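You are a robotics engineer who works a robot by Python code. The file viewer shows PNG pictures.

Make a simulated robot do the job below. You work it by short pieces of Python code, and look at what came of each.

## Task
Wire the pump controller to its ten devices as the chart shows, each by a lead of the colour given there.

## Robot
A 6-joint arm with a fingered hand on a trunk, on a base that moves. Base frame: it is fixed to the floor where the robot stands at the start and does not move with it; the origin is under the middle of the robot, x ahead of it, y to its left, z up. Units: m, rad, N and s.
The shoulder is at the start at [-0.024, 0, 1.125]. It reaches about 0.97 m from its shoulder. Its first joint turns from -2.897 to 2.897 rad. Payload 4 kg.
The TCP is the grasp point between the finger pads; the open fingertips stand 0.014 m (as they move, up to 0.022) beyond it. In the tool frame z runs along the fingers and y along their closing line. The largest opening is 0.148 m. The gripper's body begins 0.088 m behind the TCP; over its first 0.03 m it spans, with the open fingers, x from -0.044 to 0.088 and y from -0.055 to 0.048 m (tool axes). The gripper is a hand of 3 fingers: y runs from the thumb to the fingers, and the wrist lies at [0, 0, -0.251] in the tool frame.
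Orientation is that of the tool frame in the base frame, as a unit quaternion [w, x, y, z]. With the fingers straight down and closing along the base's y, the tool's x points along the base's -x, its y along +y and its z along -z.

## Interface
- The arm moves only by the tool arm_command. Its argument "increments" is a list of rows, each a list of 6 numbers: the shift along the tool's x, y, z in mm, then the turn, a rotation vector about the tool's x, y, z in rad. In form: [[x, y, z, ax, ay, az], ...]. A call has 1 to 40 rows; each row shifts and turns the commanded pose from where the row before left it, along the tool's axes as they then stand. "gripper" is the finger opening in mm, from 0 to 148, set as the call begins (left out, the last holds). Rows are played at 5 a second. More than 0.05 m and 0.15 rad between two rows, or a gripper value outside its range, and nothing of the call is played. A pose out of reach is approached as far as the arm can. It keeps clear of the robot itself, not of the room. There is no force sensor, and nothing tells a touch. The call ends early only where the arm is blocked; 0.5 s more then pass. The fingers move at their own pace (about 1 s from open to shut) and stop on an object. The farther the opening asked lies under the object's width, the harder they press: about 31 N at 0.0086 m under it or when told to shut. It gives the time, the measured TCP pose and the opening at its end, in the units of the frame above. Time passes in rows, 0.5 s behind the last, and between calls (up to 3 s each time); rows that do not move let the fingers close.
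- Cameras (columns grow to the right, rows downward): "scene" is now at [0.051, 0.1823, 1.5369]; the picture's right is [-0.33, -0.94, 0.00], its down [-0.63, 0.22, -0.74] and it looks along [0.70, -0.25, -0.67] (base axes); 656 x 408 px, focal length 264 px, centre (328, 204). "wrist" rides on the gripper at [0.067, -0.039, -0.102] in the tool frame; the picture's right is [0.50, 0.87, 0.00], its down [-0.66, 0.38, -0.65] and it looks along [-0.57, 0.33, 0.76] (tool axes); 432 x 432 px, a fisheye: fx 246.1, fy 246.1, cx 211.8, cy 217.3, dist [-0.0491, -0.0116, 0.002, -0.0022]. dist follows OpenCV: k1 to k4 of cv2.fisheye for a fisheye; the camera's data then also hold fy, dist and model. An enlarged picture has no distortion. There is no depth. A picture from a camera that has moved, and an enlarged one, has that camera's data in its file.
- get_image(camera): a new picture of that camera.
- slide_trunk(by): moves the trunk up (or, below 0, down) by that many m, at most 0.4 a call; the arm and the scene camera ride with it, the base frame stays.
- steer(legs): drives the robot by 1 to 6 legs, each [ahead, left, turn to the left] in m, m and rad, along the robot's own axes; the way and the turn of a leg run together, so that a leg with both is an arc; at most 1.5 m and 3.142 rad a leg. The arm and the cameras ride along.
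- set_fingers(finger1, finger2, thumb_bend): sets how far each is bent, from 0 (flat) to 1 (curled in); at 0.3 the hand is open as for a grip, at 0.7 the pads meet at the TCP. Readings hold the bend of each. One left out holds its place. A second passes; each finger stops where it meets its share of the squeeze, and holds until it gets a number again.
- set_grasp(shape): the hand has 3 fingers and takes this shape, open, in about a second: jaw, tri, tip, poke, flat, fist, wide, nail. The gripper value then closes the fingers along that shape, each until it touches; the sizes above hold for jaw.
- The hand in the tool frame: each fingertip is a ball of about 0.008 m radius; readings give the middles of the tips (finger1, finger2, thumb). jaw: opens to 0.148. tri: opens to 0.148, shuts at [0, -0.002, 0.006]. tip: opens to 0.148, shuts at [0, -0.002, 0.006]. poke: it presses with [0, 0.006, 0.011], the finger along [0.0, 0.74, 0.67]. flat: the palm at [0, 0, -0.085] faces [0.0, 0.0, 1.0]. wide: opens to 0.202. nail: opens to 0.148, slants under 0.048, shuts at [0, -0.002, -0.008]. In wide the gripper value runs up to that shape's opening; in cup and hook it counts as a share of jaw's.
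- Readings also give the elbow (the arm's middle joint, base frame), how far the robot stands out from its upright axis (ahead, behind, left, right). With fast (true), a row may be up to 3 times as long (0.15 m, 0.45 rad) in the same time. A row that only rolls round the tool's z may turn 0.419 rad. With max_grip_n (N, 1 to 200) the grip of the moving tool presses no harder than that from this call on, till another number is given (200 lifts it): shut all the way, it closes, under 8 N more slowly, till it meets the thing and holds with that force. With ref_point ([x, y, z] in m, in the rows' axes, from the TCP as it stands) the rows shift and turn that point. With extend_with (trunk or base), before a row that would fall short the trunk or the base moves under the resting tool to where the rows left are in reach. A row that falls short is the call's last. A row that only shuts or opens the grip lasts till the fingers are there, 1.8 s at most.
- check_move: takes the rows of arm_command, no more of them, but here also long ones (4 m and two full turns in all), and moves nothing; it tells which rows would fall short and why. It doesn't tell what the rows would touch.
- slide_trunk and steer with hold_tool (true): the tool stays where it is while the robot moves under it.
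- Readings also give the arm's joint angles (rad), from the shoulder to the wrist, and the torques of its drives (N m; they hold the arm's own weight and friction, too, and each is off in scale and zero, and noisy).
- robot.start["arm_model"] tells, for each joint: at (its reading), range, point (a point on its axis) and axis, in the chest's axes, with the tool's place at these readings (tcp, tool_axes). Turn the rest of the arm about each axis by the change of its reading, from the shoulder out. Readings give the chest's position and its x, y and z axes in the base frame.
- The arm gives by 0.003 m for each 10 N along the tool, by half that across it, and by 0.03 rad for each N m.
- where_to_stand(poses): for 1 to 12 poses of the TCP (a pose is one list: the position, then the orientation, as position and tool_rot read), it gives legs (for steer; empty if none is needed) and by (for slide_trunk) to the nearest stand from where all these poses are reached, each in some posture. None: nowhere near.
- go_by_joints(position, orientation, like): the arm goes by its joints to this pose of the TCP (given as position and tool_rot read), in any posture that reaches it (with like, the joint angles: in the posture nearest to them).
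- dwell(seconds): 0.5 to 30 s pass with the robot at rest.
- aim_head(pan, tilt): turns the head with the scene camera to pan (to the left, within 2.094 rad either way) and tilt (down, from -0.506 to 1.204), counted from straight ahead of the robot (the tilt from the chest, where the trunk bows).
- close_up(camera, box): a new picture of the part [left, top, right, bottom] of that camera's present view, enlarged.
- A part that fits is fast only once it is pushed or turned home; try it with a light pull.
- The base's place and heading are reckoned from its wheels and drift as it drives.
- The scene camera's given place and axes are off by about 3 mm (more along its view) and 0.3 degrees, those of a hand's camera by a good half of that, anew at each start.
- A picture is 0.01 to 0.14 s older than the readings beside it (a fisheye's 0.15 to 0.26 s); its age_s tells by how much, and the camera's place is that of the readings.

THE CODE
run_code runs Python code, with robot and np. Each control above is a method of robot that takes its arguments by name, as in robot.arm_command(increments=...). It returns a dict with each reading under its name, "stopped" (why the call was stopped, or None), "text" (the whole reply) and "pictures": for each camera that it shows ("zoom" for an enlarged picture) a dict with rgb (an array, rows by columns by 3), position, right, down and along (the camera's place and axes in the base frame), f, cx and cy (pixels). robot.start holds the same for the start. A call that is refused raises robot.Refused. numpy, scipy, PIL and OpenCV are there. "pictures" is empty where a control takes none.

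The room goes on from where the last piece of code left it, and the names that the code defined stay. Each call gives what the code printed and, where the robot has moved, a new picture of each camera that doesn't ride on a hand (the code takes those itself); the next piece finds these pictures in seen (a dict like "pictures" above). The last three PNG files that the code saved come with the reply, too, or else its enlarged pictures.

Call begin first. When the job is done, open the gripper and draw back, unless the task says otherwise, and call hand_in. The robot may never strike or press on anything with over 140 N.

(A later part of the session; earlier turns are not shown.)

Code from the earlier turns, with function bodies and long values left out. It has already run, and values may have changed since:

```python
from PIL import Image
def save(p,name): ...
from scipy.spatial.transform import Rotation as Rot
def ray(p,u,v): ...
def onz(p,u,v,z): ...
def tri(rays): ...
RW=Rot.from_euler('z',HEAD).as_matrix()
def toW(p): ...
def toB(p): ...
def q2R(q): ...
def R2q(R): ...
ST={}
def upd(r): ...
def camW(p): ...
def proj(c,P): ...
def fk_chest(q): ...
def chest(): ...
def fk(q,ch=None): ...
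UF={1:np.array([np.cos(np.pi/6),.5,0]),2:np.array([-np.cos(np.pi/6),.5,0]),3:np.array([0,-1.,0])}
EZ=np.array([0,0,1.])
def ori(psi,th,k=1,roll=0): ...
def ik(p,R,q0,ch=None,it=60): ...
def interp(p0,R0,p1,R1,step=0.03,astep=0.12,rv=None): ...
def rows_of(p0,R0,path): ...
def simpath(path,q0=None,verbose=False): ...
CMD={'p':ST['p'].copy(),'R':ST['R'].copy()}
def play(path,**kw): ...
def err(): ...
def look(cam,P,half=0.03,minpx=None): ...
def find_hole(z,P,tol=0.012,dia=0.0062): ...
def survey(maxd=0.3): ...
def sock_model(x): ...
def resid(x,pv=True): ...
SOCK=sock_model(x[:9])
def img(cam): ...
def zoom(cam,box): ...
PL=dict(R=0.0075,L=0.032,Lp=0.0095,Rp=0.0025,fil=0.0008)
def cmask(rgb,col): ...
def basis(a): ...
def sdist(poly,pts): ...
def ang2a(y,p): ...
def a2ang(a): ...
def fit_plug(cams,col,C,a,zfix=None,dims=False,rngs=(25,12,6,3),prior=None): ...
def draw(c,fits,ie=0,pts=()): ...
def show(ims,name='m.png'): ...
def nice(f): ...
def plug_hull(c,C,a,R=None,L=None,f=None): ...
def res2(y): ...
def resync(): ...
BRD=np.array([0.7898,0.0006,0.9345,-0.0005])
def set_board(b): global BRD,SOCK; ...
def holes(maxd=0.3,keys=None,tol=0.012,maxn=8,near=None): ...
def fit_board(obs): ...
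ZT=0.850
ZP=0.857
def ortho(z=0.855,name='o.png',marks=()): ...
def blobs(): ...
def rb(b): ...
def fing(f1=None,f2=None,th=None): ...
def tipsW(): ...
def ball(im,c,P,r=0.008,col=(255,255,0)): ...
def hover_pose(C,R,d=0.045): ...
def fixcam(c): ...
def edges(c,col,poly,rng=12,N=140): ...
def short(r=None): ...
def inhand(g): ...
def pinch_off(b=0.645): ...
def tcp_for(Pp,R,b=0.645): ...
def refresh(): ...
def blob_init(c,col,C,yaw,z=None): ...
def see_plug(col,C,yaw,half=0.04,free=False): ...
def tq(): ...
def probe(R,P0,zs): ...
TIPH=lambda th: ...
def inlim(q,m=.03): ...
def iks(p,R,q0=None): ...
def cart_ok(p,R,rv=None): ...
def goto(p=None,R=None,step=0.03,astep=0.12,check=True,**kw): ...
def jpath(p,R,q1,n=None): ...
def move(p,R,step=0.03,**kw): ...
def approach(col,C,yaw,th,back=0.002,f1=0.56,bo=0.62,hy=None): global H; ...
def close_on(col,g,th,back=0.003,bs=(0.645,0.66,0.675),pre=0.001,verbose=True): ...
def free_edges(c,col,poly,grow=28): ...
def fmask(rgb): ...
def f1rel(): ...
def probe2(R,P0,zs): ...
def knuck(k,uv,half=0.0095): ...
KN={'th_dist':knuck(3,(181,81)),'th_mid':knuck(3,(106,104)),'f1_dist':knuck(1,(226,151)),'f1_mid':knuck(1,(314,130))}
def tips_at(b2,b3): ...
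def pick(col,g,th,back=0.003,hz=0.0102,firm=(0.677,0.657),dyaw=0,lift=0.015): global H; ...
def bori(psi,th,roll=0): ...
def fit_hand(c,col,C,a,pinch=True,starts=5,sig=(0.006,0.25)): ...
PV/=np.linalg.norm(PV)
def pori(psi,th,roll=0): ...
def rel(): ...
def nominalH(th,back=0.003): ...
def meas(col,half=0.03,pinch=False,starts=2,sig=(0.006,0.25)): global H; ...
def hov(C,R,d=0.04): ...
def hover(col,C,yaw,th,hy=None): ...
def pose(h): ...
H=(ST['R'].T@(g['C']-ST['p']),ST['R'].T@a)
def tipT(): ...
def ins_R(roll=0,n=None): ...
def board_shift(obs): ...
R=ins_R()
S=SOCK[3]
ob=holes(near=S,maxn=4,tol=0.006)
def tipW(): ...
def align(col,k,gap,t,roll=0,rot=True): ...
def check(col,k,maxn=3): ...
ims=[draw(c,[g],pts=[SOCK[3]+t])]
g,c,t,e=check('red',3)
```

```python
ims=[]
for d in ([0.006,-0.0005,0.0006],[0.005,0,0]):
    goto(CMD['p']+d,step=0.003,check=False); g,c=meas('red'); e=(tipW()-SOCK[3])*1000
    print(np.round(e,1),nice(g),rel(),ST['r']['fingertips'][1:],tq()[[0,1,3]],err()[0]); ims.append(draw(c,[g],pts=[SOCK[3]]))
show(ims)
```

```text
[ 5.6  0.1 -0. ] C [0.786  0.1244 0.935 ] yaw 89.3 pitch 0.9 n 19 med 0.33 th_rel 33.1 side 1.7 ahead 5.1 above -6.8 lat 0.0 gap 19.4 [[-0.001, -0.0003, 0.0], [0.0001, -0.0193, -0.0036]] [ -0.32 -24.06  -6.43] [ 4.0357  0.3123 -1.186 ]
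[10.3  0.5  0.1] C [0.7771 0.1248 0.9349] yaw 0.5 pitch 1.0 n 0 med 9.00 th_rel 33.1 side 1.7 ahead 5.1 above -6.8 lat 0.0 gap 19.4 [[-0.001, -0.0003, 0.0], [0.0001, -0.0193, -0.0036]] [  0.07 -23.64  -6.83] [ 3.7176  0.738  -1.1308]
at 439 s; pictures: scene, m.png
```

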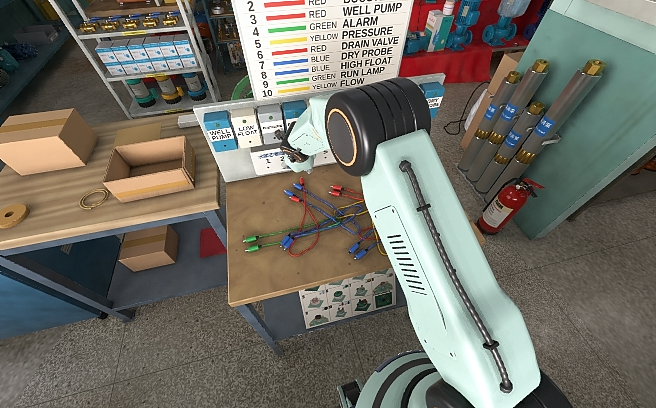

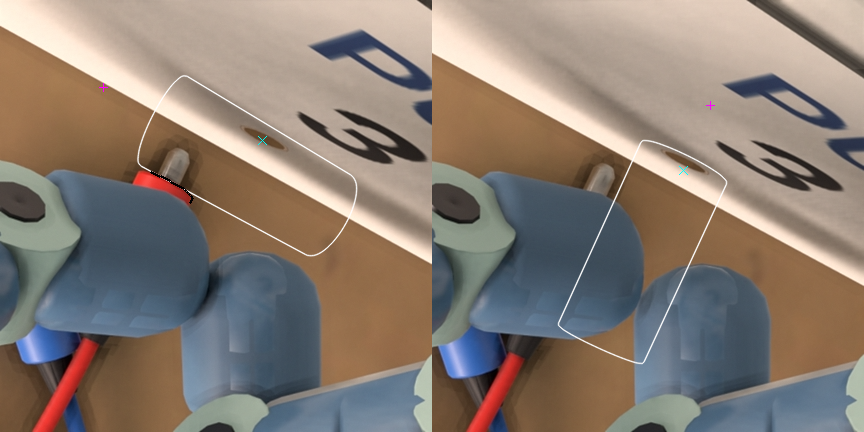

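```python
goto(CMD['p']+[-0.08,0,0.03]); move([0.52,-0.22,1.12],ori(-20,10))
fing(0.55,0.55,0.5); fing(0.55,0.55,0.66); print(ST['r']['bend'],ST['r']['fingertips'])
fing(1.0); print(ST['r']['bend'],ST['r']['fingertips'])
for b in [0.6,0.65,0.69,0.6]:
    fing(None,b); print(b,ST['r']['bend'],ST['r']['fingertips'])
upd(robot.aim_head(pan=-0.25,tilt=0.95)); ortho(); B=blobs()
```

```text
posture differs [-0.066  0.426  0.     1.997  1.763  0.003 -0.223] [0.4676 0.2255 0.     1.7813 0.0781 0.8816 0.8898]
[0.7, 0.55, 0.83] [[0.0135, 0.0079, -0.0029], [-0.0314, 0.0181, 0.0057], [0.0001, -0.0085, -0.0005]]
[0.83, 0.55, 0.66] [[-0.0056, -0.003, -0.017], [-0.0314, 0.0181, 0.0057], [-0.0004, -0.0154, 0.0058]]
0.6 [0.98, 0.6, 0.67] [[-0.0185, -0.0106, -0.0409], [-0.0228, 0.0135, 0.0067], [-0.0004, -0.0104, 0.0013]]
0.65 [1.0, 0.65, 0.67] [[-0.0175, -0.0112, -0.0447], [-0.0154, 0.0097, 0.0062], [-0.0002, -0.0062, -0.0015]]
0.69 [1.0, 0.69, 0.67] [[-0.0175, -0.0112, -0.0447], [-0.009, 0.0052, 0.006], [0.0005, -0.0062, -0.0034]]
0.6 [1.0, 0.62, 0.67] [[-0.0175, -0.0112, -0.0447], [-0.0209, 0.0122, 0.0049], [0.0005, -0.0062, -0.0034]]
red [0.779 0.118] -4 982
red [0.715 0.003] 60 1393
red [0.699 0.157] 46 1279
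red [0.691 0.016] 60 1447
blue [0.753 0.136] 37 1009
blue [0.73  0.171] 44 922
blue [0.539 0.209] 160 2030
blue [0.469 0.017] 124 984
blue [0.444 0.004] 113 964
green [ 0.638 -0.313] -43 899
green [ 0.616 -0.338] -44 905
green [0.575 0.315] 91 1121
green [0.54 0.31] 93 1115
yellow [ 0.706 -0.108] -17 1098
yellow [ 0.702 -0.142] -14 1036
yellow [ 0.651 -0.239] -82 1318
yellow [ 0.616 -0.24 ] -78 1274
at 451 s; pictures: scene, o.png
```

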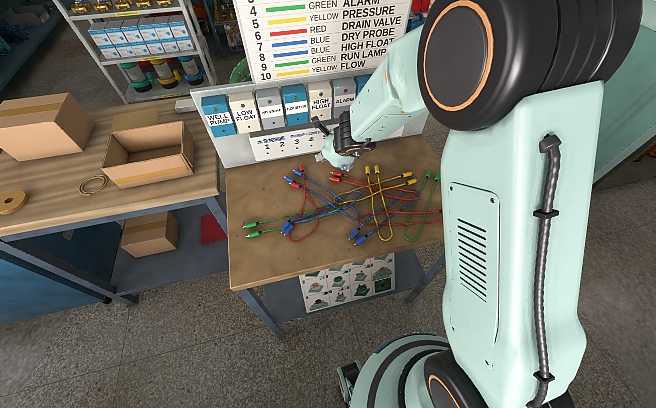

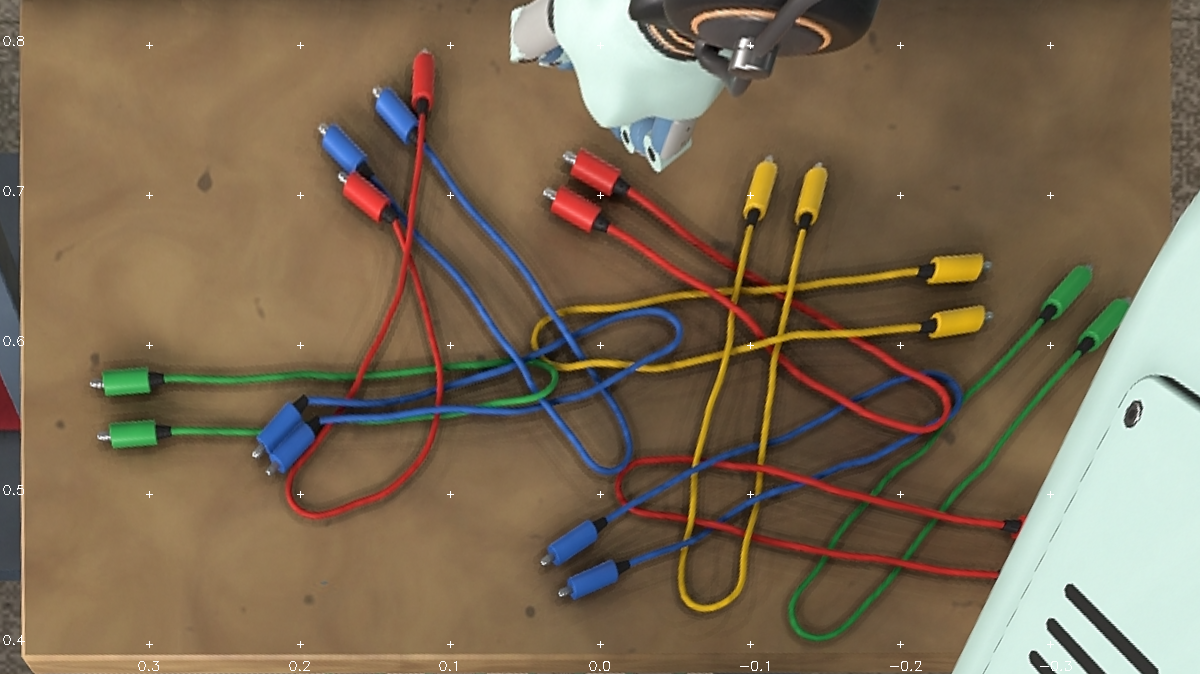

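```python
print(ST['r']['text']); resync()
def play(path,**kw):
    r=None
    for i in range(0,len(path),40):
        seg=path[i:i+40]
        r=upd(robot.arm_command(increments=rows_of(CMD['p'],CMD['R'],seg),**kw))
        CMD['p'],CMD['R']=seg[-1][0].copy(),seg[-1][1].copy()
        e,ea=err()
        if r.get('stopped') or np.linalg.norm(e)>14 or np.linalg.norm(ea)>4:
            print(r['text'][:500],e,ea); resync(); raise RuntimeError('fell short')
    return r
def gbj(p,R):
    s=iks(np.array(p,float),R); r=upd(robot.go_by_joints(position=[float(v) for v in toB(p)],orientation=R2q(RW@R),like=[float(v) for v in s[0]]))
    CMD['p'],CMD['R']=np.array(p,float),R.copy(); print('gbj',err(),ST['q']); return r
T2=UF[2]*0.019+[0,0,.006]; T3=np.array([0,-0.012,0.0003])
PV=(T2-T3)/np.linalg.norm(T2-T3); PC=(T2+T3)/2
PZ=EZ-PV*(EZ@PV); PZ/=np.linalg.norm(PZ); PU=np.cross(PV,PZ); PU*=-np.sign(PU@UF[1])
print(PV,PU,PC)
KN['f2_mid']=UF[2]*0.05+[0,0,-0.041]; KN['f2_dist']=UF[2]*0.033+[0,0,-0.014]; KN['body']=np.r_[PU[:2]*0.048,-0.095]
for th in [10,15,20]:
    R=pori(0,th); print(th,{k:np.round(R@(v-PC)*1000).astype(int).tolist() for k,v in KN.items()})
for y in (-90,0,60,90): print(y,iks(np.array([0.68,0.1,0.87]),pori(y,15))[:1])
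```

```text
time_s: 450.7
position: [0.7563, 0.2385, 1.0047]
tool_rot: [-0.091, 0.903, 0.298, 0.295]
finger_gap: 0.0313
shape: fingers
bend: [1.0, 0.6, 0.67]
fingertips: [[-0.0175, -0.0112, -0.0447], [-0.0218, 0.0126, 0.0061], [0.0005, -0.0062, -0.0034]]
joint angles: [-0.066, 0.426, 0.0, 1.997, 1.761, 0.0, -0.223]
joint torques: [-0.11, -17.81, 0.3, -5.83, 0.1, 0.12, 0.06]
elbow: [0.4463, 0.0157, 1.4626]
trunk travel left (down, up): [-0.306, 0.011]
robot x, y, heading: [0.2764, -0.1006, 0.542]
stands out: [0.601, 0.26, 0.349, 0.26]
chest position: [0.2396, -0.1204, 1.1621]
chest axes: [[0.8534, 0.5133, -0.0904], [-0.5154, 0.8569, 0.0], [0.0774, 0.0466, 0.9959]]
head pan, tilt: [-0.248, 0.948]
[-0.5947  0.7771  0.206 ] [-0.7941 -0.6078  0.    ] [-0.0082 -0.0013  0.0032]
10 {'th_dist': [11, -33, 13], 'th_mid': [17, -52, 38], 'f1_dist': [-11, -11, 34], 'f1_mid': [-44, -17, 34], 'cam': [-57, -106, 85], 'body1': [-57, -27, 79], 'body3': [-1, -50, 84], 'f1tip': [5, -12, 48], 'f2_mid': [3, 32, 53], 'f2_dist': [1, 22, 23], 'body': [24, -24, 101]}
15 {'th_dist': [9, -33, 14], 'th_mid': [14, -52, 39], 'f1_dist': [-14, -11, 33], 'f1_mid': [-47, -17, 30], 'cam': [-64, -106, 80], 'body1': [-63, -27, 74], 'body3': [-8, -50, 83], 'f1tip': [1, -12, 48], 'f2_mid': [-2, 32, 53], 'f2_dist': [-1, 22, 23], 'body': [15, -24, 103]}
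20 {'th_dist': [8, -33, 15], 'th_mid': [10, -52, 40], 'f1_dist': [-17, -11, 32], 'f1_mid': [-49, -17, 26], 'cam': [-70, -106, 74], 'body1': [-69, -27, 68], 'body3': [-15, -50, 82], 'f1tip': [-4, -12, 48], 'f2_mid': [-7, 32, 53], 'f2_dist': [-3, 22, 23], 'body': [6, -24, 103]}
-90 [array([-0.2808,  0.8973,  0.    ,  1.4106, -0.5382,  0.684 ,  0.0086])]
0 [array([-0.0897,  0.8271,  0.    ,  1.5647,  0.4454,  0.4178, -2.5495])]
60 [array([-0.0334,  0.992 ,  0.    ,  1.1913,  0.4052,  0.9513,  2.7671])]
90 [array([-0.057 ,  1.1133,  0.    ,  0.9268,  0.2798,  1.2233,  2.3947])]
at 451 s; pictures: none, as the robot has not moved
```

```python
def setpinch(T3,Tf,frac=0.53):
    global PV,PC,PZ,PU
    T3,Tf=np.array(T3,float),np.array(Tf,float)
    PV=(Tf-T3)/np.linalg.norm(Tf-T3); PC=Tf+(T3-Tf)*frac
    PZ=EZ-PV*(EZ@PV); PZ/=np.linalg.norm(PZ); PU=np.cross(PV,PZ); PU*=np.sign(PU[0])
setpinch([0,-0.027,-0.004],[0.002,0.001,0.002]); PI=(2,0)
gbj([0.6,0.15,1.02],pori(40,5))
fing(0.55,0.55,0.45); upd(robot.dwell(seconds=1)); fing(0.55,1.0,0.45); upd(robot.dwell(seconds=1.5)); fing(0.73); upd(robot.dwell(seconds=1))
for b in [0.42,0.46,0.50,0.53,0.56]:
    fing(None,None,b); upd(robot.dwell(seconds=0.5)); print(b,ST['r']['bend'],ST['r']['fingertips'])
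fing(None,None,0.535); c=refresh(); ZK=zoom('wrist',[90,110,350,370]); show([c,ZK])
```

```text
gbj (array([-0.6803, -1.1956,  0.    ]), array([-0.1389,  0.2692, -0.0541])) [-0.354  0.483  0.     1.684 -0.291  0.759  1.506]
0.42 [0.73, 1.0, 0.4] [[0.003, 0.0008, 0.0023], [0.0177, -0.0103, -0.0447], [-0.001, -0.0496, 0.002]]
0.46 [0.73, 1.0, 0.42] [[0.003, 0.0008, 0.0023], [0.0177, -0.0103, -0.0447], [0.0002, -0.0408, 0.0001]]
0.5 [0.73, 1.0, 0.51] [[0.003, 0.0008, 0.0023], [0.0177, -0.0103, -0.0447], [0.0006, -0.0342, -0.0021]]
0.53 [0.73, 1.0, 0.54] [[0.003, 0.0008, 0.0023], [0.0177, -0.0103, -0.0447], [0.0002, -0.0287, -0.0029]]
0.56 [0.73, 1.0, 0.57] [[0.003, 0.0008, 0.0023], [0.0177, -0.0103, -0.0447], [-0.0001, -0.0228, -0.0046]]
at 469 s; pictures: scene, m.png
```

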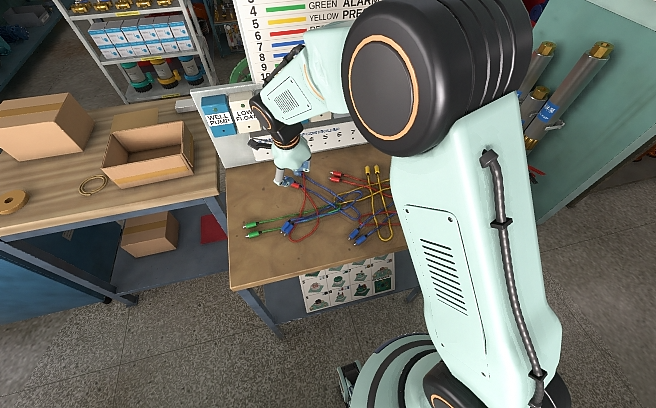

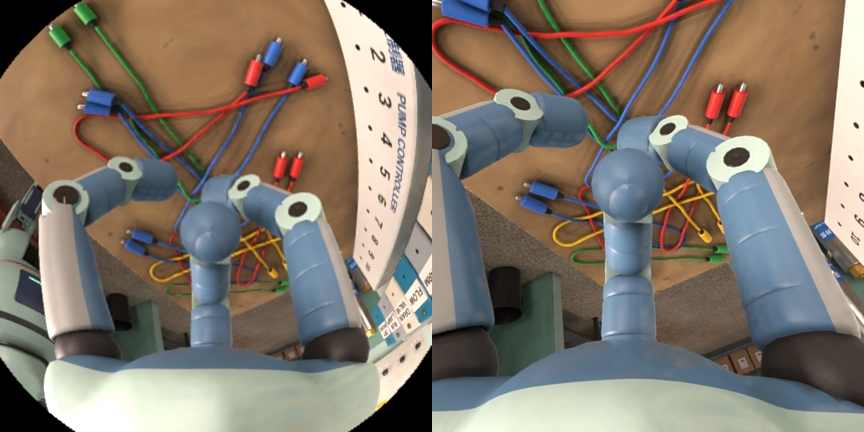

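```python
KQ={'th_dist':knuck(3,(519-432,103)),'f1_dist':knuck(1,(667-432,130)),'f1_mid':knuck(1,(736-432,158)),'cam':KN['cam']}
print(KQ)
setpinch([0,-0.0275,-0.0033],[0.0025,0.001,0.002])
for th in [35,40,45]:
    R=pori(0,th); print(th,{k:np.round(R@(v-PC)*1000).astype(int).tolist() for k,v in KQ.items()})
def probe3(R,P0,i,zs):
    out=[]; F=np.array(ST['r']['fingertips'])[i]
    for z in zs:
        goto(np.array([P0[0],P0[1],ZT+z])-R@F,R,step=0.01); refresh()
        out.append([z*1000,round((ST['p']+ST['R']@F)[2]*1000-850,1),*np.round((tipsW()[[0,2],2]-ZT)*1000,1),tq()[1],tq()[3]])
        if len(out)>1 and tq()[3]-out[0][5]>2.5: break
    goto(CMD['p']+[0,0,0.02]); print(np.array(out))
for roll,i in [(12,0),(-8,2)]:
    R=pori(0,40,roll); move(np.array([0.68,0.30,0.90])-R@PC,R); print(roll,ST['q'],(tipsW()[[0,2],2]-ZT))
    probe3(R,[0.68,0.30],i,[.014,.011,.010,.009,.008,.007,.006])
```

```text
{'th_dist': array([ 0.    , -0.0471, -0.0168]), 'f1_dist': array([ 0.0186,  0.0107, -0.0135]), 'f1_mid': array([ 0.0341,  0.0197, -0.0406]), 'cam': array([ 0.0757, -0.0435, -0.1102])}
35 {'th_dist': [-4, 35, 9], 'f1_dist': [3, -24, 23], 'f1_mid': [-2, -29, 55], 'cam': [4, 42, 129]}
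40 {'th_dist': [-5, 35, 9], 'f1_dist': [1, -24, 23], 'f1_mid': [-7, -29, 54], 'cam': [-8, 42, 129]}
45 {'th_dist': [-6, 35, 8], 'f1_dist': [-1, -24, 23], 'f1_mid': [-11, -29, 54], 'cam': [-19, 42, 127]}
12 [-0.564  0.841  0.     1.621  1.571 -0.405  0.649] [0.0487 0.0545]
[[ 14.    14.7   14.7   20.6  -24.13  -5.17]
 [ 11.    10.7   10.7   16.6  -24.26  -5.31]
 [ 10.    10.1   10.1   16.   -23.99  -5.17]
 [  9.    11.3   11.1   17.2  -20.16  -3.53]
 [  8.    11.3   11.1   17.2  -20.82  -3.54]
 [  7.    11.4   11.4   17.2  -19.44  -3.85]
 [  6.    10.5   10.5   16.4  -17.98  -3.16]]
-8 [-0.658  0.935  0.     1.445 -1.299  0.744 -2.927] [0.0532 0.0498]
[[ 14.    13.2   16.8   13.2  -24.6   -5.9 ]
 [ 11.    11.    14.5   11.   -25.08  -5.71]
 [ 10.    10.    13.4   10.   -24.72  -5.64]
 [  9.     9.    12.5    9.   -24.54  -5.21]
 [  8.     8.6   12.     8.6  -23.86  -4.63]
 [  7.     6.9   10.4   10.8  -24.3   -5.67]
 [  6.     7.4   10.9    8.9  -22.56  -4.7 ]]
at 497 s; pictures: scene
```

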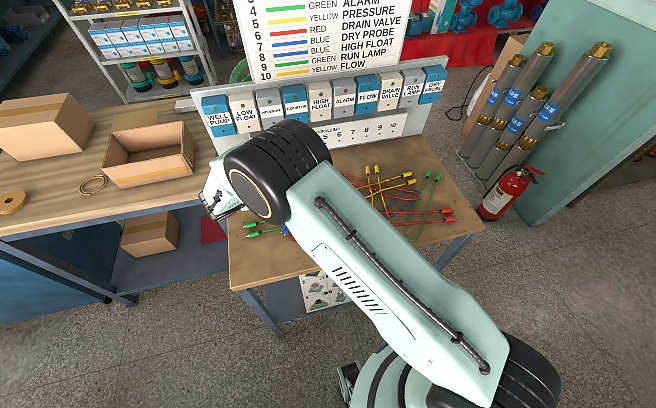

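```python
gbj([0.6,0.2,0.98],pori(30,10))
r=upd(robot.slide_trunk(by=-0.28,hold_tool=True)); print(r['trunk travel left (down, up)'],err(),ST['q'],chest()[0]); resync()
for P,y in [((0.77,0,0.935),0),((0.77,0.225,0.935),0),((0.77,-0.225,0.935),0),((0.77,0.26,1.05),0),((0.77,-0.26,1.05),0),((0.77,0,1.05),0),((0.5,0,0.86),0),((0.6,0.0,0.86),0),((0.65,-0.2,0.86),-30),((0.54,0.31,0.86),90),((0.47,0.01,0.86),124),((0.45,-0.29,0.86),-90)]:
    R=pori(y,40); print(P,y,iks(np.array(P)-R@PC,R)[:1])
```

```text
gbj (array([ 0.8928, -0.2271,  0.4   ]), array([-0.2413, -0.2834,  0.0637])) [-0.435  0.564  0.     1.688 -0.351  0.644  1.843]
[-0.026, 0.291] (array([ 0.7213, -0.1241,  2.6   ]), array([-0.1312, -0.1667,  0.1751])) [-0.518  0.202  0.     1.183 -0.309  1.367  1.679] [ 0.0239 -0.003   0.8786]
(0.77, 0, 0.935) 0 [array([-0.0719,  0.2587,  0.    ,  1.3435, -0.4082,  0.6464,  2.0346])]
(0.77, 0.225, 0.935) 0 [array([-0.4972,  0.4646,  0.    ,  1.0374, -0.7176,  0.963 ,  2.4605])]
(0.77, -0.225, 0.935) 0 [array([0.3795, 0.3659, 0.    , 1.1899, 0.2091, 0.6472, 1.2698])]
(0.77, 0.26, 1.05) 0 []
(0.77, -0.26, 1.05) 0 [array([0.4647, 0.4652, 0.    , 0.6935, 0.2244, 1.0527, 1.2744])]
(0.77, 0, 1.05) 0 [array([-0.0763,  0.2589,  0.    ,  1.0112, -0.3006,  0.9604,  1.8807])]
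(0.5, 0, 0.86) 0 [array([-0.1466, -0.3369,  0.    ,  2.3841, -1.0639,  0.3462,  2.7862])]
(0.6, 0.0, 0.86) 0 [array([-0.1039, -0.0921,  0.    ,  2.097 , -0.924 ,  0.337 ,  2.6178])]
(0.65, -0.2, 0.86) -30 [array([ 0.2108,  0.132 ,  0.    ,  1.7792, -0.7635,  0.502 ,  2.6498])]
(0.54, 0.31, 0.86) 90 [array([-0.3625,  0.1376,  0.    ,  1.7851,  0.7985,  0.7036, -0.0619])]
(0.47, 0.01, 0.86) 124 [array([ 0.3168,  0.1839,  0.    ,  1.7072,  0.6325,  1.5227, -0.9626])]
(0.45, -0.29, 0.86) -90 [array([ 0.3251,  0.0572,  0.    ,  1.902 , -0.7517,  1.0643, -2.8857])]
at 507 s; pictures: scene
```

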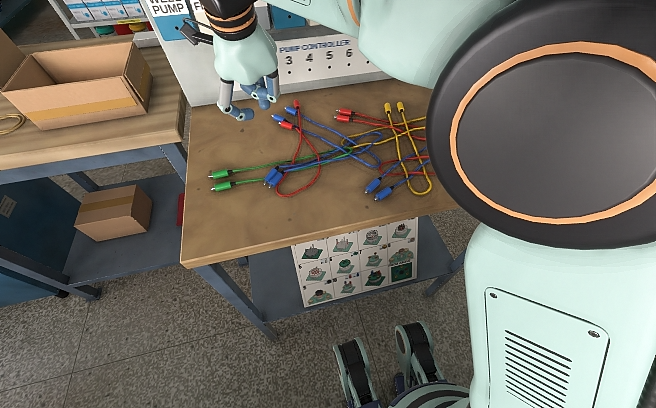

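```python
def pick(col,g,th,back=0.004,h=0.0101,roll=-3,bpre=0.46,bs=(0.52,0.60),N=12,lift=0.012,verbose=True,gapside=0.002):
    global H
    R=pori(g['yaw'],th,roll); a=ang2a(np.radians(g['yaw']),0); lat=np.array([-a[1],a[0],0])
    Pp=g['C']-a*back-lat*gapside; base=CMD['p']-ST['p']; base[2]=0.0003
    pose=lambda h: np.array([Pp[0],Pp[1],ZT+h])-R@PC+base
    goto(pose(0.034),R,max_grip_n=N); goto(pose(h+0.004),R,step=0.008); refresh()
    H=(ST['R'].T@(g['C']-ST['p']),ST['R'].T@a); g2,c=meas(col,starts=1); ims=[draw(c,[g2])]
    if verbose: print('down',nice(g2),rel(),(tipsW()[[2,0],2]-ZT)*1000)
    if g2['ok'] and abs(g2['C'][2]-ZP)<0.003:
        Pp=g2['C']-a*back-lat*gapside*0.3; base=CMD['p']-ST['p']; base[2]=0.0003
    goto(pose(h+0.0015),R,check=False)
    for i,b in enumerate(bs):
        fing(None,None,b)
        if i==0: goto(pose(h),R,check=False)
        if verbose:
            if i==0: H=(ST['R'].T@(g2['C']-ST['p']),ST['R'].T@a)
            g3,c=meas(col,starts=1); print(b,nice(g3),rel(),(tipsW()[[2,0],2]-ZT)*1000,ST['r']['fingertips'][::2]); ims.append(draw(c,[g3]))
    goto(CMD['p']+[0,0,lift],step=0.004)
    if not verbose: H=nominalH(th,back)
    g3,c=meas(col); print('lift',nice(g3),g3['ok'],rel(),ST['r']['fingertips'][::2]); ims.append(draw(c,[g3]))
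    return g3,ims
def shake(col,n=2):
    p0=CMD['p'].copy(); R=CMD['R']
    for i in range(n):
        play([(p0+d,R) for d in np.array([[0,0,.02],[.02,0,.02],[-.02,0,.02],[0,.015,.01],[0,-.02,.01],[0,0,0.02],[0,0,0]])]); g,c=meas(col,starts=1); print(' shake',g['ok'],rel(),ST['r']['fingertips'][::2])
    return draw(c,[g])
fing(None,None,0.46)
g,c=hover('green',[0.538,0.31],92,40)
g3,ims=pick('green',g,40); ims.append(shake('green',3)); show(ims)
```

```text
hover C [0.5391 0.3105 0.857 ] yaw 94.4 pitch 0.0 n 119 med 0.39
down C [0.5386 0.3122 0.8563] yaw 94.7 pitch 1.5 n 224 med 0.09 th_rel 38.6 side -0.5 ahead 2.8 above -5.1 lat 2.3 gap 43.7 [ 9.3214 13.04  ]
0.52 C [0.5421 0.3107 0.8558] yaw 93.7 pitch 1.3 n 133 med 0.14 th_rel 38.6 side 0.5 ahead 5.0 above -3.1 lat -0.0 gap 30.2 [9.3966 8.0994] [[0.001, 0.0032, 0.0024], [-0.0003, -0.0259, -0.0055]]
0.6 C [0.5416 0.3098 0.855 ] yaw 97.5 pitch 11.6 n 7 med 16.83 th_rel 38.6 side 0.5 ahead 5.7 above -3.7 lat -10.0 gap 26.6 [10.0785  9.0263] [[0.0018, 0.0114, 0.003], [0.0001, -0.0141, -0.0043]]
lift C [0.5499 0.3122 0.8572] yaw 91.4 pitch 2.2 n 117 med 0.09 True th_rel 37.9 side 2.8 ahead 5.6 above -15.3 lat -0.8 gap 28.8 [[0.0023, 0.0109, 0.002], [-0.0005, -0.0171, -0.0041]]
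 shake True th_rel 27.8 side -1.3 ahead 3.7 above -52.7 lat 14.7 gap 29.0 [[0.0019, 0.0108, 0.0034], [-0.0005, -0.0171, -0.0041]]
 shake True th_rel 28.2 side -0.9 ahead 1.8 above -59.3 lat 14.0 gap 29.0 [[0.0019, 0.0108, 0.0034], [-0.0005, -0.0171, -0.0041]]
 shake True th_rel 27.7 side -1.3 ahead 3.0 above -53.9 lat 15.4 gap 29.0 [[0.0019, 0.0108, 0.0034], [-0.0005, -0.0171, -0.0041]]
at 522 s; pictures: scene
```

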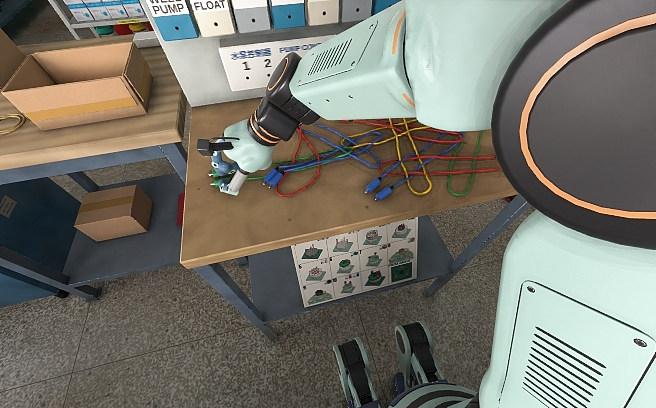

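```python
goto(CMD['p']+[0,-0.02,0.05])
def rd(tag):
    r=upd(robot.dwell(seconds=0.7)); F=np.round(np.array(r['fingertips'])*1000,1); print(tag,r['bend'],F[0],F[2])
rd('now'); fing(None,None,0.5); rd('thumb open'); fing(0.73); rd('f1 again')
for N in [12,200]:
    goto(max_grip_n=N); print('N',N)
    for b in [0.6,0.63,0.66,0.69,0.72]:
        fing(None,None,b); rd(' th %.2f'%b)
    fing(None,None,0.5); rd(' open'); fing(0.73); rd(' reset')
    fing(0.75,None,0.72); rd(' both'); rd(' both'); fing(None,None,0.5); rd(' open');fing(0.73); rd(' reset')
```

```text
now [0.71, 1.0, 0.61] [ 1.9 10.8  3.4] [ -0.5 -17.1  -4.1]
thumb open [0.71, 1.0, 0.51] [ 1.9 10.8  3.4] [ -0.7 -34.1  -1.8]
f1 again [0.73, 1.0, 0.51] [1.7 1.1 2.1] [ -0.7 -34.1  -1.8]
N 12
 th 0.60 [0.73, 1.0, 0.61] [1.7 1.1 2.1] [  0.  -17.   -2.3]
 th 0.63 [0.73, 1.0, 0.64] [1.7 1.1 2.1] [ -0.2 -12.4  -3.1]
 th 0.66 [0.72, 1.0, 0.66] [1.8 3.5 1.5] [ 0.5 -8.6 -2.9]
 th 0.69 [0.72, 1.0, 0.69] [2.1 6.  2.8] [-0.3 -5.  -1.2]
 th 0.72 [0.71, 1.0, 0.7] [2.6 8.3 4.4] [ 0.1 -3.  -0.9]
 open [0.73, 1.0, 0.43] [2.  0.6 2.2] [ -0.9 -32.5  -0.1]
 reset [0.73, 1.0, 0.51] [2.  0.6 2.2] [ -0.4 -33.9  -0.9]
 both [0.74, 1.0, 0.69] [-1.2  5.6  0.2] [ 0.4 -6.1  1.2]
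 both [0.74, 1.0, 0.7] [-1.1  5.7 -0.1] [ 0.3 -6.3  1.5]
 open [0.75, 1.0, 0.4] [-0.1 -0.7 -1.3] [  0.2 -39.3   1.4]
 reset [0.73, 1.0, 0.44] [2.1 1.2 2.4] [ -0.3 -33.9  -1.2]
N 200
 th 0.60 [0.73, 1.0, 0.61] [2.1 1.2 2.4] [ -0.7 -19.1  -1. ]
 th 0.63 [0.73, 1.0, 0.64] [2.1 1.2 2.4] [  0.  -14.    0.8]
 th 0.66 [0.73, 1.0, 0.67] [1.7 2.4 2.1] [  0.7 -10.6   0.9]
 th 0.69 [0.72, 1.0, 0.7] [3.4 5.8 2.9] [-0.7 -7.4  1.8]
 th 0.72 [0.71, 1.0, 0.72] [3.3 7.  3.8] [-0.3 -3.1  2.2]
 open [0.73, 1.0, 0.41] [2.4 0.  2.5] [  0.4 -36.    1.3]
 reset [0.73, 1.0, 0.41] [2.4 0.  2.5] [  0.4 -36.    1.3]
 both [0.74, 1.0, 0.7] [-1.3  5.  -0.2] [ 0.5 -6.   3. ]
 both [0.74, 1.0, 0.7] [-1.3  5.  -0.2] [ 0.5 -6.   3. ]
 open [0.75, 1.0, 0.42] [-0.2  0.3 -0.7] [  0.1 -36.1   0.5]
 reset [0.73, 1.0, 0.42] [2.3 0.8 2.3] [  0.1 -36.1   0.5]
at 563 s; pictures: scene
```

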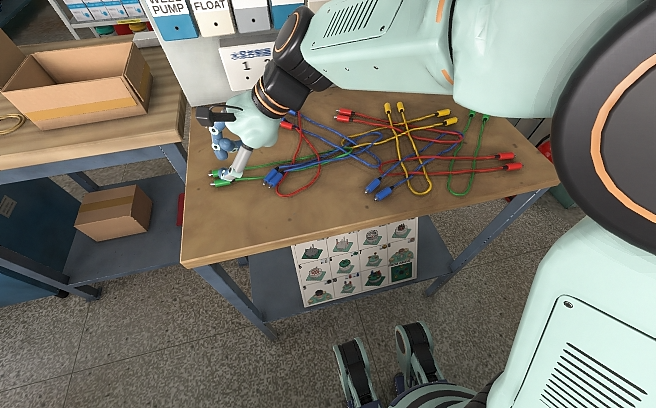

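```python
def jori(psi,th=0,roll=0):
    psi,th=np.radians(psi),np.radians(th); a=np.array([np.cos(psi),np.sin(psi),0])
    z=np.sin(th)*a-np.cos(th)*EZ; x=np.cos(th)*a+np.sin(th)*EZ
    return Rot.from_rotvec(a*np.radians(roll)).as_matrix()@np.c_[x,np.cross(z,x),z]
def tipsrel():
    C,a=H; F=np.array(ST['r']['fingertips']); d=F-C; ax=d@a; rad=d-np.outer(ax,a)
    return 'C_t %s a_t %s ax %s rad %s'%(np.round(C*1000,1),np.round(a,2),np.round(ax*1000,1),np.round(np.linalg.norm(rad,axis=1)*1000,1))
def grip(g,n=4,**kw): return play([(CMD['p'],CMD['R'])]*n,gripper=g,**kw)
def show(ims,name='m.png'):
    ims=[i['rgb'] if isinstance(i,dict) else i for i in ims]; rows=[ims[i:i+4] for i in range(0,len(ims),4)] if len(ims)>4 else [ims]
    out=[]
    for rw in rows:
        Hh=max(i.shape[0] for i in rw); out.append(np.hstack([np.pad(i,((0,Hh-i.shape[0]),(0,0),(0,0))) for i in rw]))
    Wd=max(o.shape[1] for o in out); im=Image.fromarray(np.vstack([np.pad(o,((0,0),(0,Wd-o.shape[1]),(0,0))) for o in out]))
    if im.width>1300: im=im.resize((1300,int(im.height*1300/im.width)),Image.LANCZOS)
    im.save(name)
fing(0.55,0.55,0.45); upd(robot.dwell(seconds=1)); upd(robot.set_grasp(shape='nail')); grip(32,8)
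C=np.array([0.55,0.312,ZP]); R=jori(92)
move(C+[0,0.02,0.04]+R@[0,0,0.008]*-1+[-0.015,0,0],R)
g,c=see_plug('green',C,92,0.045); print(nice(g)); ims=[draw(c,[g])]
R=jori(g['yaw']); base=CMD['p']-ST['p']; grip(26)
def jpose(C,R,h,zt=-0.008,y=-0.005): return np.array([C[0],C[1],ZT+h])-R@np.array([0,y,zt])+[base[0],base[1],0]
goto(jpose(g['C'],R,0.03),R); goto(jpose(g['C'],R,0.0078),R,step=0.006); refresh(); H=inhand(g); g,c=meas('green'); print(nice(g),tipsrel(),tq()); ims.append(draw(c,[g]))
grip(0,8,max_grip_n=5); g,c=meas('green'); print(nice(g),tipsrel(),ST['r']['fingertips']); ims.append(draw(c,[g]))
goto(CMD['p']+[0,0,0.016],step=0.008); g,c=meas('green'); print(nice(g),tipsrel(),ST['r']['fingertips']); ims.append(draw(c,[g]))
show(ims)
```

```text
C [0.5499 0.31   0.857 ] yaw 91.0 pitch 0.0 n 130 med 0.13
C [0.5499 0.3112 0.8542] yaw 90.5 pitch 0.0 n 137 med 0.05 C_t [ 1.8 -4.4 -5.1] a_t [ 1.    0.01 -0.  ] ax [ 16.3 -19.3  -1.7] rad [14.9 15.8 17.7] [ -1.92 -18.58   0.02  -5.74   0.09   0.1    0.08]
C [0.5497 0.3127 0.8568] yaw 99.1 pitch -0.2 n 84 med 0.14 C_t [ 3.5 -4.1 -8.1] a_t [ 0.99 -0.14  0.  ] ax [  6.1 -17.7  -1.5] rad [13.5 11.1 13.3] [[0.0115, 0.0083, -0.0094], [-0.0124, 0.0094, -0.0089], [0.0001, -0.017, -0.0092]]
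C [0.5501 0.3135 0.8705] yaw 100.0 pitch -1.2 n 88 med 0.21 C_t [ 3.4 -4.  -7.2] a_t [ 0.99 -0.16  0.02] ax [  5.9 -17.8  -1.2] rad [13.6 10.8 13.9] [[0.0115, 0.0083, -0.0094], [-0.0124, 0.0094, -0.0089], [0.0001, -0.0175, -0.0081]]
at 578 s; pictures: scene, m.png
```

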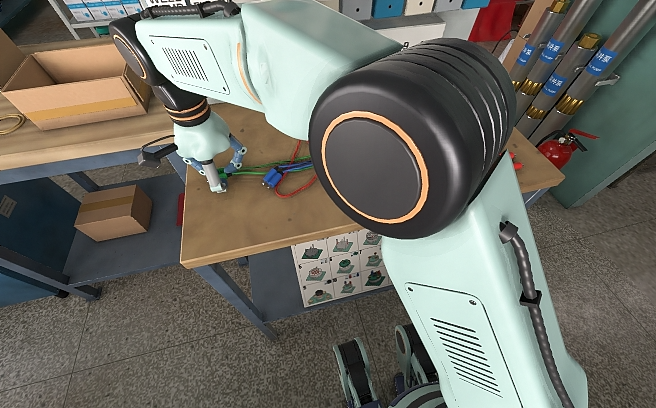

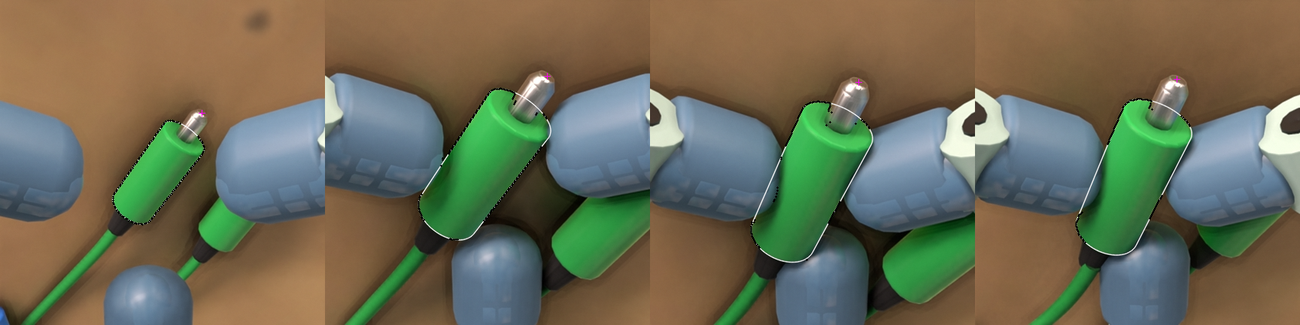

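```python
def place(C,yaw,h=0.0078):
    # lay the held plug level at C with given yaw, hand turned only about the vertical
    a=ST['R']@H[1]; dy=np.radians(yaw)-np.arctan2(a[1],a[0]); R=Rot.from_rotvec(EZ*dy).as_matrix()@CMD['R']
    goto([CMD['p'][0],CMD['p'][1],max(CMD['p'][2],0.89)],step=0.01)
    p=np.array([C[0],C[1],ZT+h])-R@H[0]
    move([p[0],p[1],CMD['p'][2]],R,step=0.02); goto(p,R,step=0.008)
place([0.65,0.28],50); grip(30,6); goto(CMD['p']+[0,0,0.04]); upd(robot.set_grasp(shape='jaw')); grip(60,5,max_grip_n=200)
def tuck(k,bf,bt):
    # k: tucked finger (1 or 2); bf: other finger's bend; bt: thumb
    f=[0.55,0.55]; f[k-1]=1.0; fing(f[0],f[1],min(bt,0.45)); upd(robot.dwell(seconds=1.2)); f[2-k]=bf; fing(f[0],f[1],bt); upd(robot.dwell(seconds=0.6))
tuck(2,0.71,0.46); print(ST['r']['fingertips'])
PLUG=[np.array([0.65,0.28]),50]
def trial(th,N,pre,fin,roll=0,h=0.0095,back=0.003,col='green',fi=0,gapside=0.002,shk=1):
    global H
    f=[None,None]; f[fi]=pre[0]; fing(f[0],f[1],pre[1]); goto(max_grip_n=N)
    g,c=hover(col,PLUG[0],PLUG[1],th)
    R=pori(g['yaw'],th,roll); a=g['a']; lat=np.array([-a[1],a[0],0]); Pp=g['C']-a*back-lat*gapside; base=CMD['p']-ST['p']; base[2]=0.0003
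    pose=lambda h: np.array([Pp[0],Pp[1],ZT+h])-R@PC+base
    goto(pose(0.03),R); goto(pose(h),R,step=0.007); refresh(); print('  pre',(tipsW()[[2,fi],2]-ZT)*1000,tq()[[1,3]])
    for b in fin:
        f[fi]=b[0]; fing(f[0],f[1],b[1]); upd(robot.dwell(seconds=0.5)); print('  closed',np.round(np.array(ST['r']['fingertips'])[[fi,2]].ravel()*1000,1),(tipsW()[[2,fi],2]-ZT)*1000)
    goto(CMD['p']+[0,0,0.012],step=0.004)
    F=np.array(ST['r']['fingertips']); H=nominalH(th,back); H=(H[0]+(F[fi]+F[2])/2-PC,H[1]); g3,c=meas(col)
    print('  lift',g3['ok'],'z %.4f'%g3['C'][2],rel(),np.round(F[[fi,2]].ravel()*1000,1)); im=draw(c,[g3])
    held=g3['ok'] and g3['C'][2]>ZP+0.006
    if held and shk: im=shake(col,shk)
    return held,im
def drop(pre,fi=0):
    C=ST['p']+ST['R']@H[0]; a=ST['R']@H[1]
    if C[2]>ZP+0.003:
        goto(CMD['p']-[0,0,min(0.012,C[2]-ZP-0.001)],step=0.004); PLUG[0]=C[:2]; PLUG[1]=np.degrees(np.arctan2(a[1],a[0]))
    f=[None,None]; f[fi]=pre[0]; fing(f[0],f[1],pre[1]); goto(CMD['p']+[0,0,0.025])
ims=[]
for N in [6,14]:
    print('N',N); held,im=trial(0,N,(0.71,0.46),[(0.74,0.62)],h=0.0095); ims.append(im); drop((0.71,0.46))
show(ims)
```

```text
[[0.0049, 0.0029, 0.0052], [0.0178, -0.0109, -0.0452], [-0.0002, -0.0429, 0.0022]]
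N 6
hover C [0.6506 0.2816 0.857 ] yaw 41.6 pitch 0.0 n 125 med 0.22
  pre [8.592 8.72 ] [-17.27  -3.25]
  closed [  0.9   0.3   1.2   0.5 -41.3  -2.7] [ 8.5781 11.6852]
  lift True z 0.8586 th_rel -1.1 side -0.1 ahead 3.3 above -8.7 lat 3.0 gap 42.1 [  0.9   0.3   1.2  -0.7 -41.7  -1.8]
N 14
hover C [0.6496 0.2833 0.857 ] yaw 41.8 pitch 0.0 n 124 med 0.14
  pre [7.9955 8.9846] [-19.44  -4.27]
  closed [ -0.5   9.2   2.1   0.1 -13.8  -2.7] [10.5393 10.0061]
  lift True z 0.8687 th_rel 1.8 side 5.7 ahead 2.7 above -2.8 lat 0.5 gap 24.6 [  0.2  10.2   2.6   0.1 -13.8  -2.7]
 shake True th_rel 1.6 side 5.9 ahead 2.8 above -2.7 lat 0.6 gap 24.6 [[0.0002, 0.0102, 0.0026], [0.0001, -0.0138, -0.0027]]
at 612 s; pictures: scene, m.png
```

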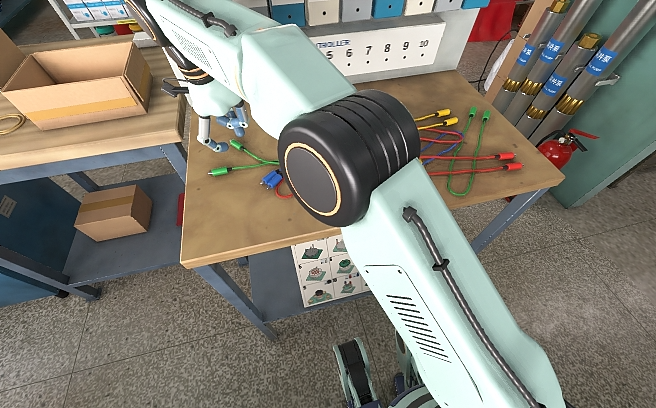

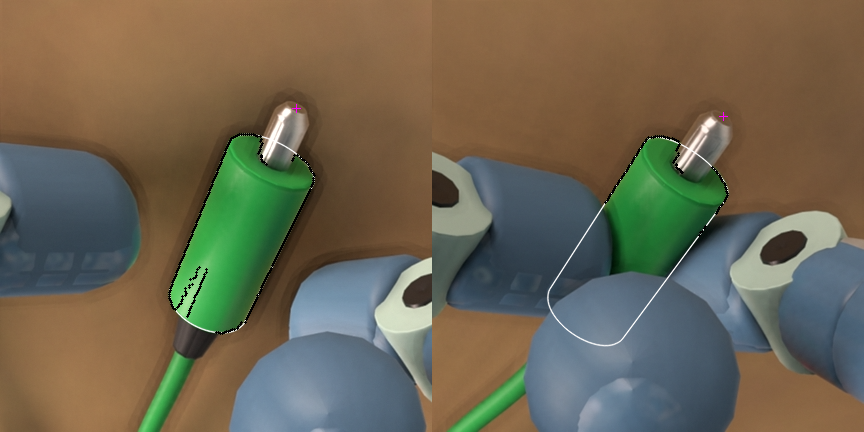

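```python
ims=[]
for th,N,fin,h in [(38,14,[(0.74,0.61)],0.0112),(38,25,[(0.74,0.61)],0.0112)]:
    print('th',th,'N',N); held,im=trial(th,N,(0.73,0.47),fin,h=h,roll=-2,shk=2); ims.append(im); drop((0.73,0.47))
show(ims)
```

```text
th 38 N 14
hover C [0.6554 0.2775 0.857 ] yaw 37.5 pitch 0.0 n 140 med 0.11
  pre [10.0346 12.0063] [-14.03  -4.85]
  closed [  1.5   3.4   1.6   0.6 -20.9  -3.4] [11.129  10.7161]
  lift True z 0.8691 th_rel 36.6 side -0.1 ahead 3.5 above -4.3 lat -0.1 gap 24.8 [  1.5   3.4   1.6   0.6 -20.9  -3.4]
 shake True th_rel 36.6 side -1.2 ahead 4.1 above -6.3 lat 0.4 gap 24.8 [[0.0015, 0.0034, 0.0016], [0.0006, -0.0209, -0.0034]]
 shake True th_rel 36.0 side -1.3 ahead 4.2 above -6.5 lat 0.4 gap 24.8 [[0.0015, 0.0034, 0.0016], [0.0006, -0.0209, -0.0034]]
th 38 N 25
hover C [0.66   0.2772 0.857 ] yaw 39.7 pitch 0.0 n 139 med 0.18
  pre [ 9.3662 13.3524] [-14.29  -4.89]
  closed [  2.    2.5   0.8  -0.1 -20.8  -0.8] [ 8.886 11.732]
  lift True z 0.8669 th_rel 38.0 side 0.1 ahead 3.3 above -4.3 lat 0.8 gap 22.8 [  2.3   1.8   1.2  -0.1 -20.8  -0.8]
 shake True th_rel 37.5 side 0.1 ahead 3.5 above -5.1 lat 0.9 gap 22.8 [[0.0023, 0.0018, 0.0012], [-0.0001, -0.0208, -0.0008]]
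 shake True th_rel 36.9 side 0.1 ahead 3.6 above -5.8 lat 1.1 gap 22.8 [[0.0023, 0.0018, 0.0012], [-0.0001, -0.0208, -0.0008]]
at 641 s; pictures: scene, m.png
```

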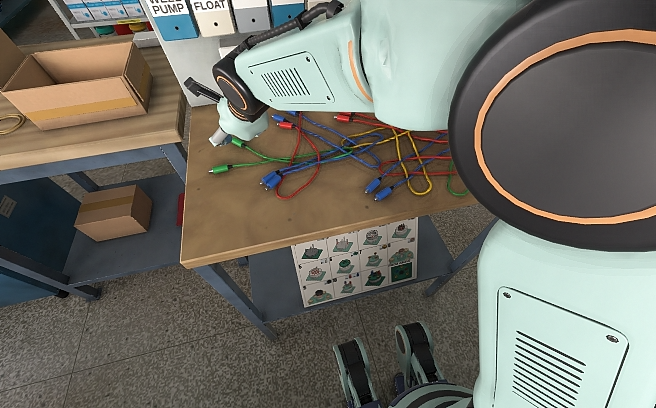

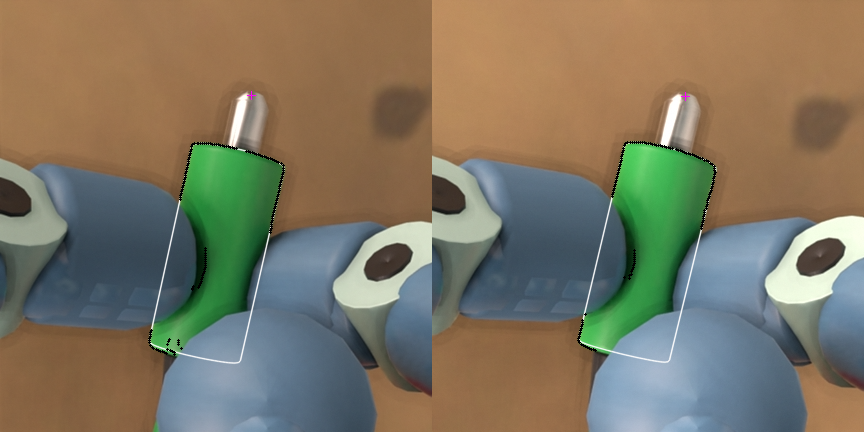

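```python
def pivot(col,ths,hs,fi=0,verbose=True):
    global H
    a=ST['R']@H[1]; psi=np.arctan2(a[1],a[0]); ax=np.array([np.sin(psi),-np.cos(psi),0])
    F=np.array(ST['r']['fingertips']); pc=(F[fi]+F[2])/2; P=CMD['p']+CMD['R']@pc; R0=CMD['R'].copy(); ims=[]
    for th,h in zip(ths,hs):
        R=Rot.from_rotvec(ax*np.radians(th)).as_matrix()@R0; P[2]=ZT+h
        goto(P-R@pc,R,step=0.004,astep=0.06,check=False)
        if verbose or th==ths[-1]:
            refresh(); aw=ang2a(psi,np.radians(min(th,10))); H=(pc+ST['R'].T@(aw*0.003-[0,0,0.0027]),ST['R'].T@aw)
            g,c=meas(col); print('  piv',th,g['ok'],'pitch %.1f'%g['pitch'],rel(),np.round((tipsW()[[2,fi],2]-ZT)*1000,1),tq()[[1,3]]); ims.append(draw(c,[g]))
    return ims
held,im=trial(0,14,(0.72,0.47),[(0.74,0.605)],h=0.0092,shk=0); ims=[im]
if held:
    ims+=pivot('green',[0,16,32,46],[0.0098,0.0103,0.0108,0.0108])
    goto(CMD['p']+[0,0,0.012],step=0.004); g,c=meas('green'); print(rel()); ims=ims[2:]+[shake('green',3)]
show(ims)
```

```text
Traceback (most recent call last):
  File "code68", line 13, in <module>
    held,im=trial(0,14,(0.72,0.47),[(0.74,0.605)],h=0.0092,shk=0); ims=[im]
            ~~~~~^^^^^^^^^^^^^^^^^^^^^^^^^^^^^^^^^^^^^^^^^^^^^^^^
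  File "code66", line 17, in trial
    g,c=hover(col,PLUG[0],PLUG[1],th)
        ~~~~~^^^^^^^^^^^^^^^^^^^^^^^^
  File "code53", line 25, in hover
    move([p[0],p[1],0.93],R)
    ~~~~^^^^^^^^^^^^^^^^^^^^
  File "code37", line 56, in move
    if not sols: raise RuntimeError('no IK %s'%p)
                 ^^^^^^^^^^^^^^^^^^^^^^^^^^^^^^^^
RuntimeError: no IK [0.673  0.2767 0.93  ]
at 643 s; pictures: scene
```

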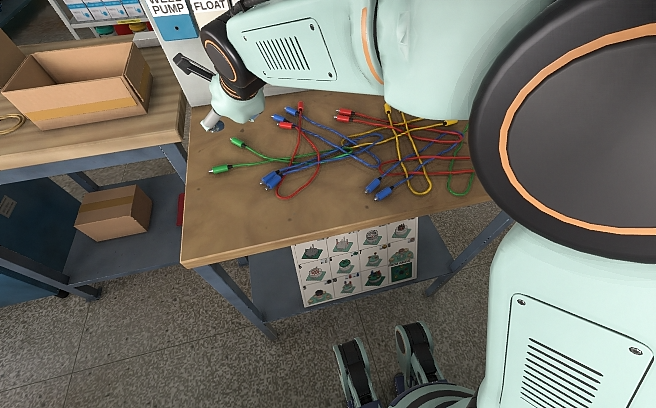

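```python
def trunk(z):
    d=z-chest()[0][2]
    if abs(d)>0.008:
        r=upd(robot.slide_trunk(by=float(d),hold_tool=True)); e,ea=err()
        if np.linalg.norm(e)>8: print('trunk err',e,ea); resync()
def hover(col,C,yaw,th,hy=None,zt=0.91):
    C=np.array([C[0],C[1],ZP]); R=pori(yaw if hy is None else hy,th); p=hov(C,R)
    if np.linalg.norm(p[:2]-CMD['p'][:2])>0.06 or Rot.from_matrix(CMD['R'].T@R).magnitude()>0.4:
        if CMD['p'][2]<zt-0.005: goto([CMD['p'][0],CMD['p'][1],zt])
        move([p[0],p[1],zt],R)
    move(p,R)
    g,c=see_plug(col,C,yaw,0.045); print('hover',nice(g))
    if g['n']<45 or g['med']>0.6: show([draw(c,[g]),img('wrist')]); raise RuntimeError('bad fit')
    return g,c
trunk(0.95)
held,im=trial(0,14,(0.72,0.47),[(0.74,0.605)],h=0.0092,shk=0); ims=[im]
if held:
    ims+=pivot('green',[0,16,32,46],[0.0098,0.0103,0.0108,0.0108])
    goto(CMD['p']+[0,0,0.012],step=0.004); g,c=meas('green'); print(rel()); ims=ims[2:]+[shake('green',3)]
show(ims)
```

```text
hover C [0.6636 0.2755 0.857 ] yaw 41.2 pitch 0.0 n 120 med 0.13
  pre [7.8262 9.0037] [-22.24  -5.71]
  closed [ -2.9   1.1   0.2  -0.4 -26.6  -3.1] [7.8677 9.5576]
  lift True z 0.8590 th_rel -2.2 side -3.3 ahead 4.0 above -12.0 lat -1.6 gap 26.5 [  1.6   1.1   0.6   0.4 -25.1  -3.4]
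at 654 s; pictures: scene, m.png
```

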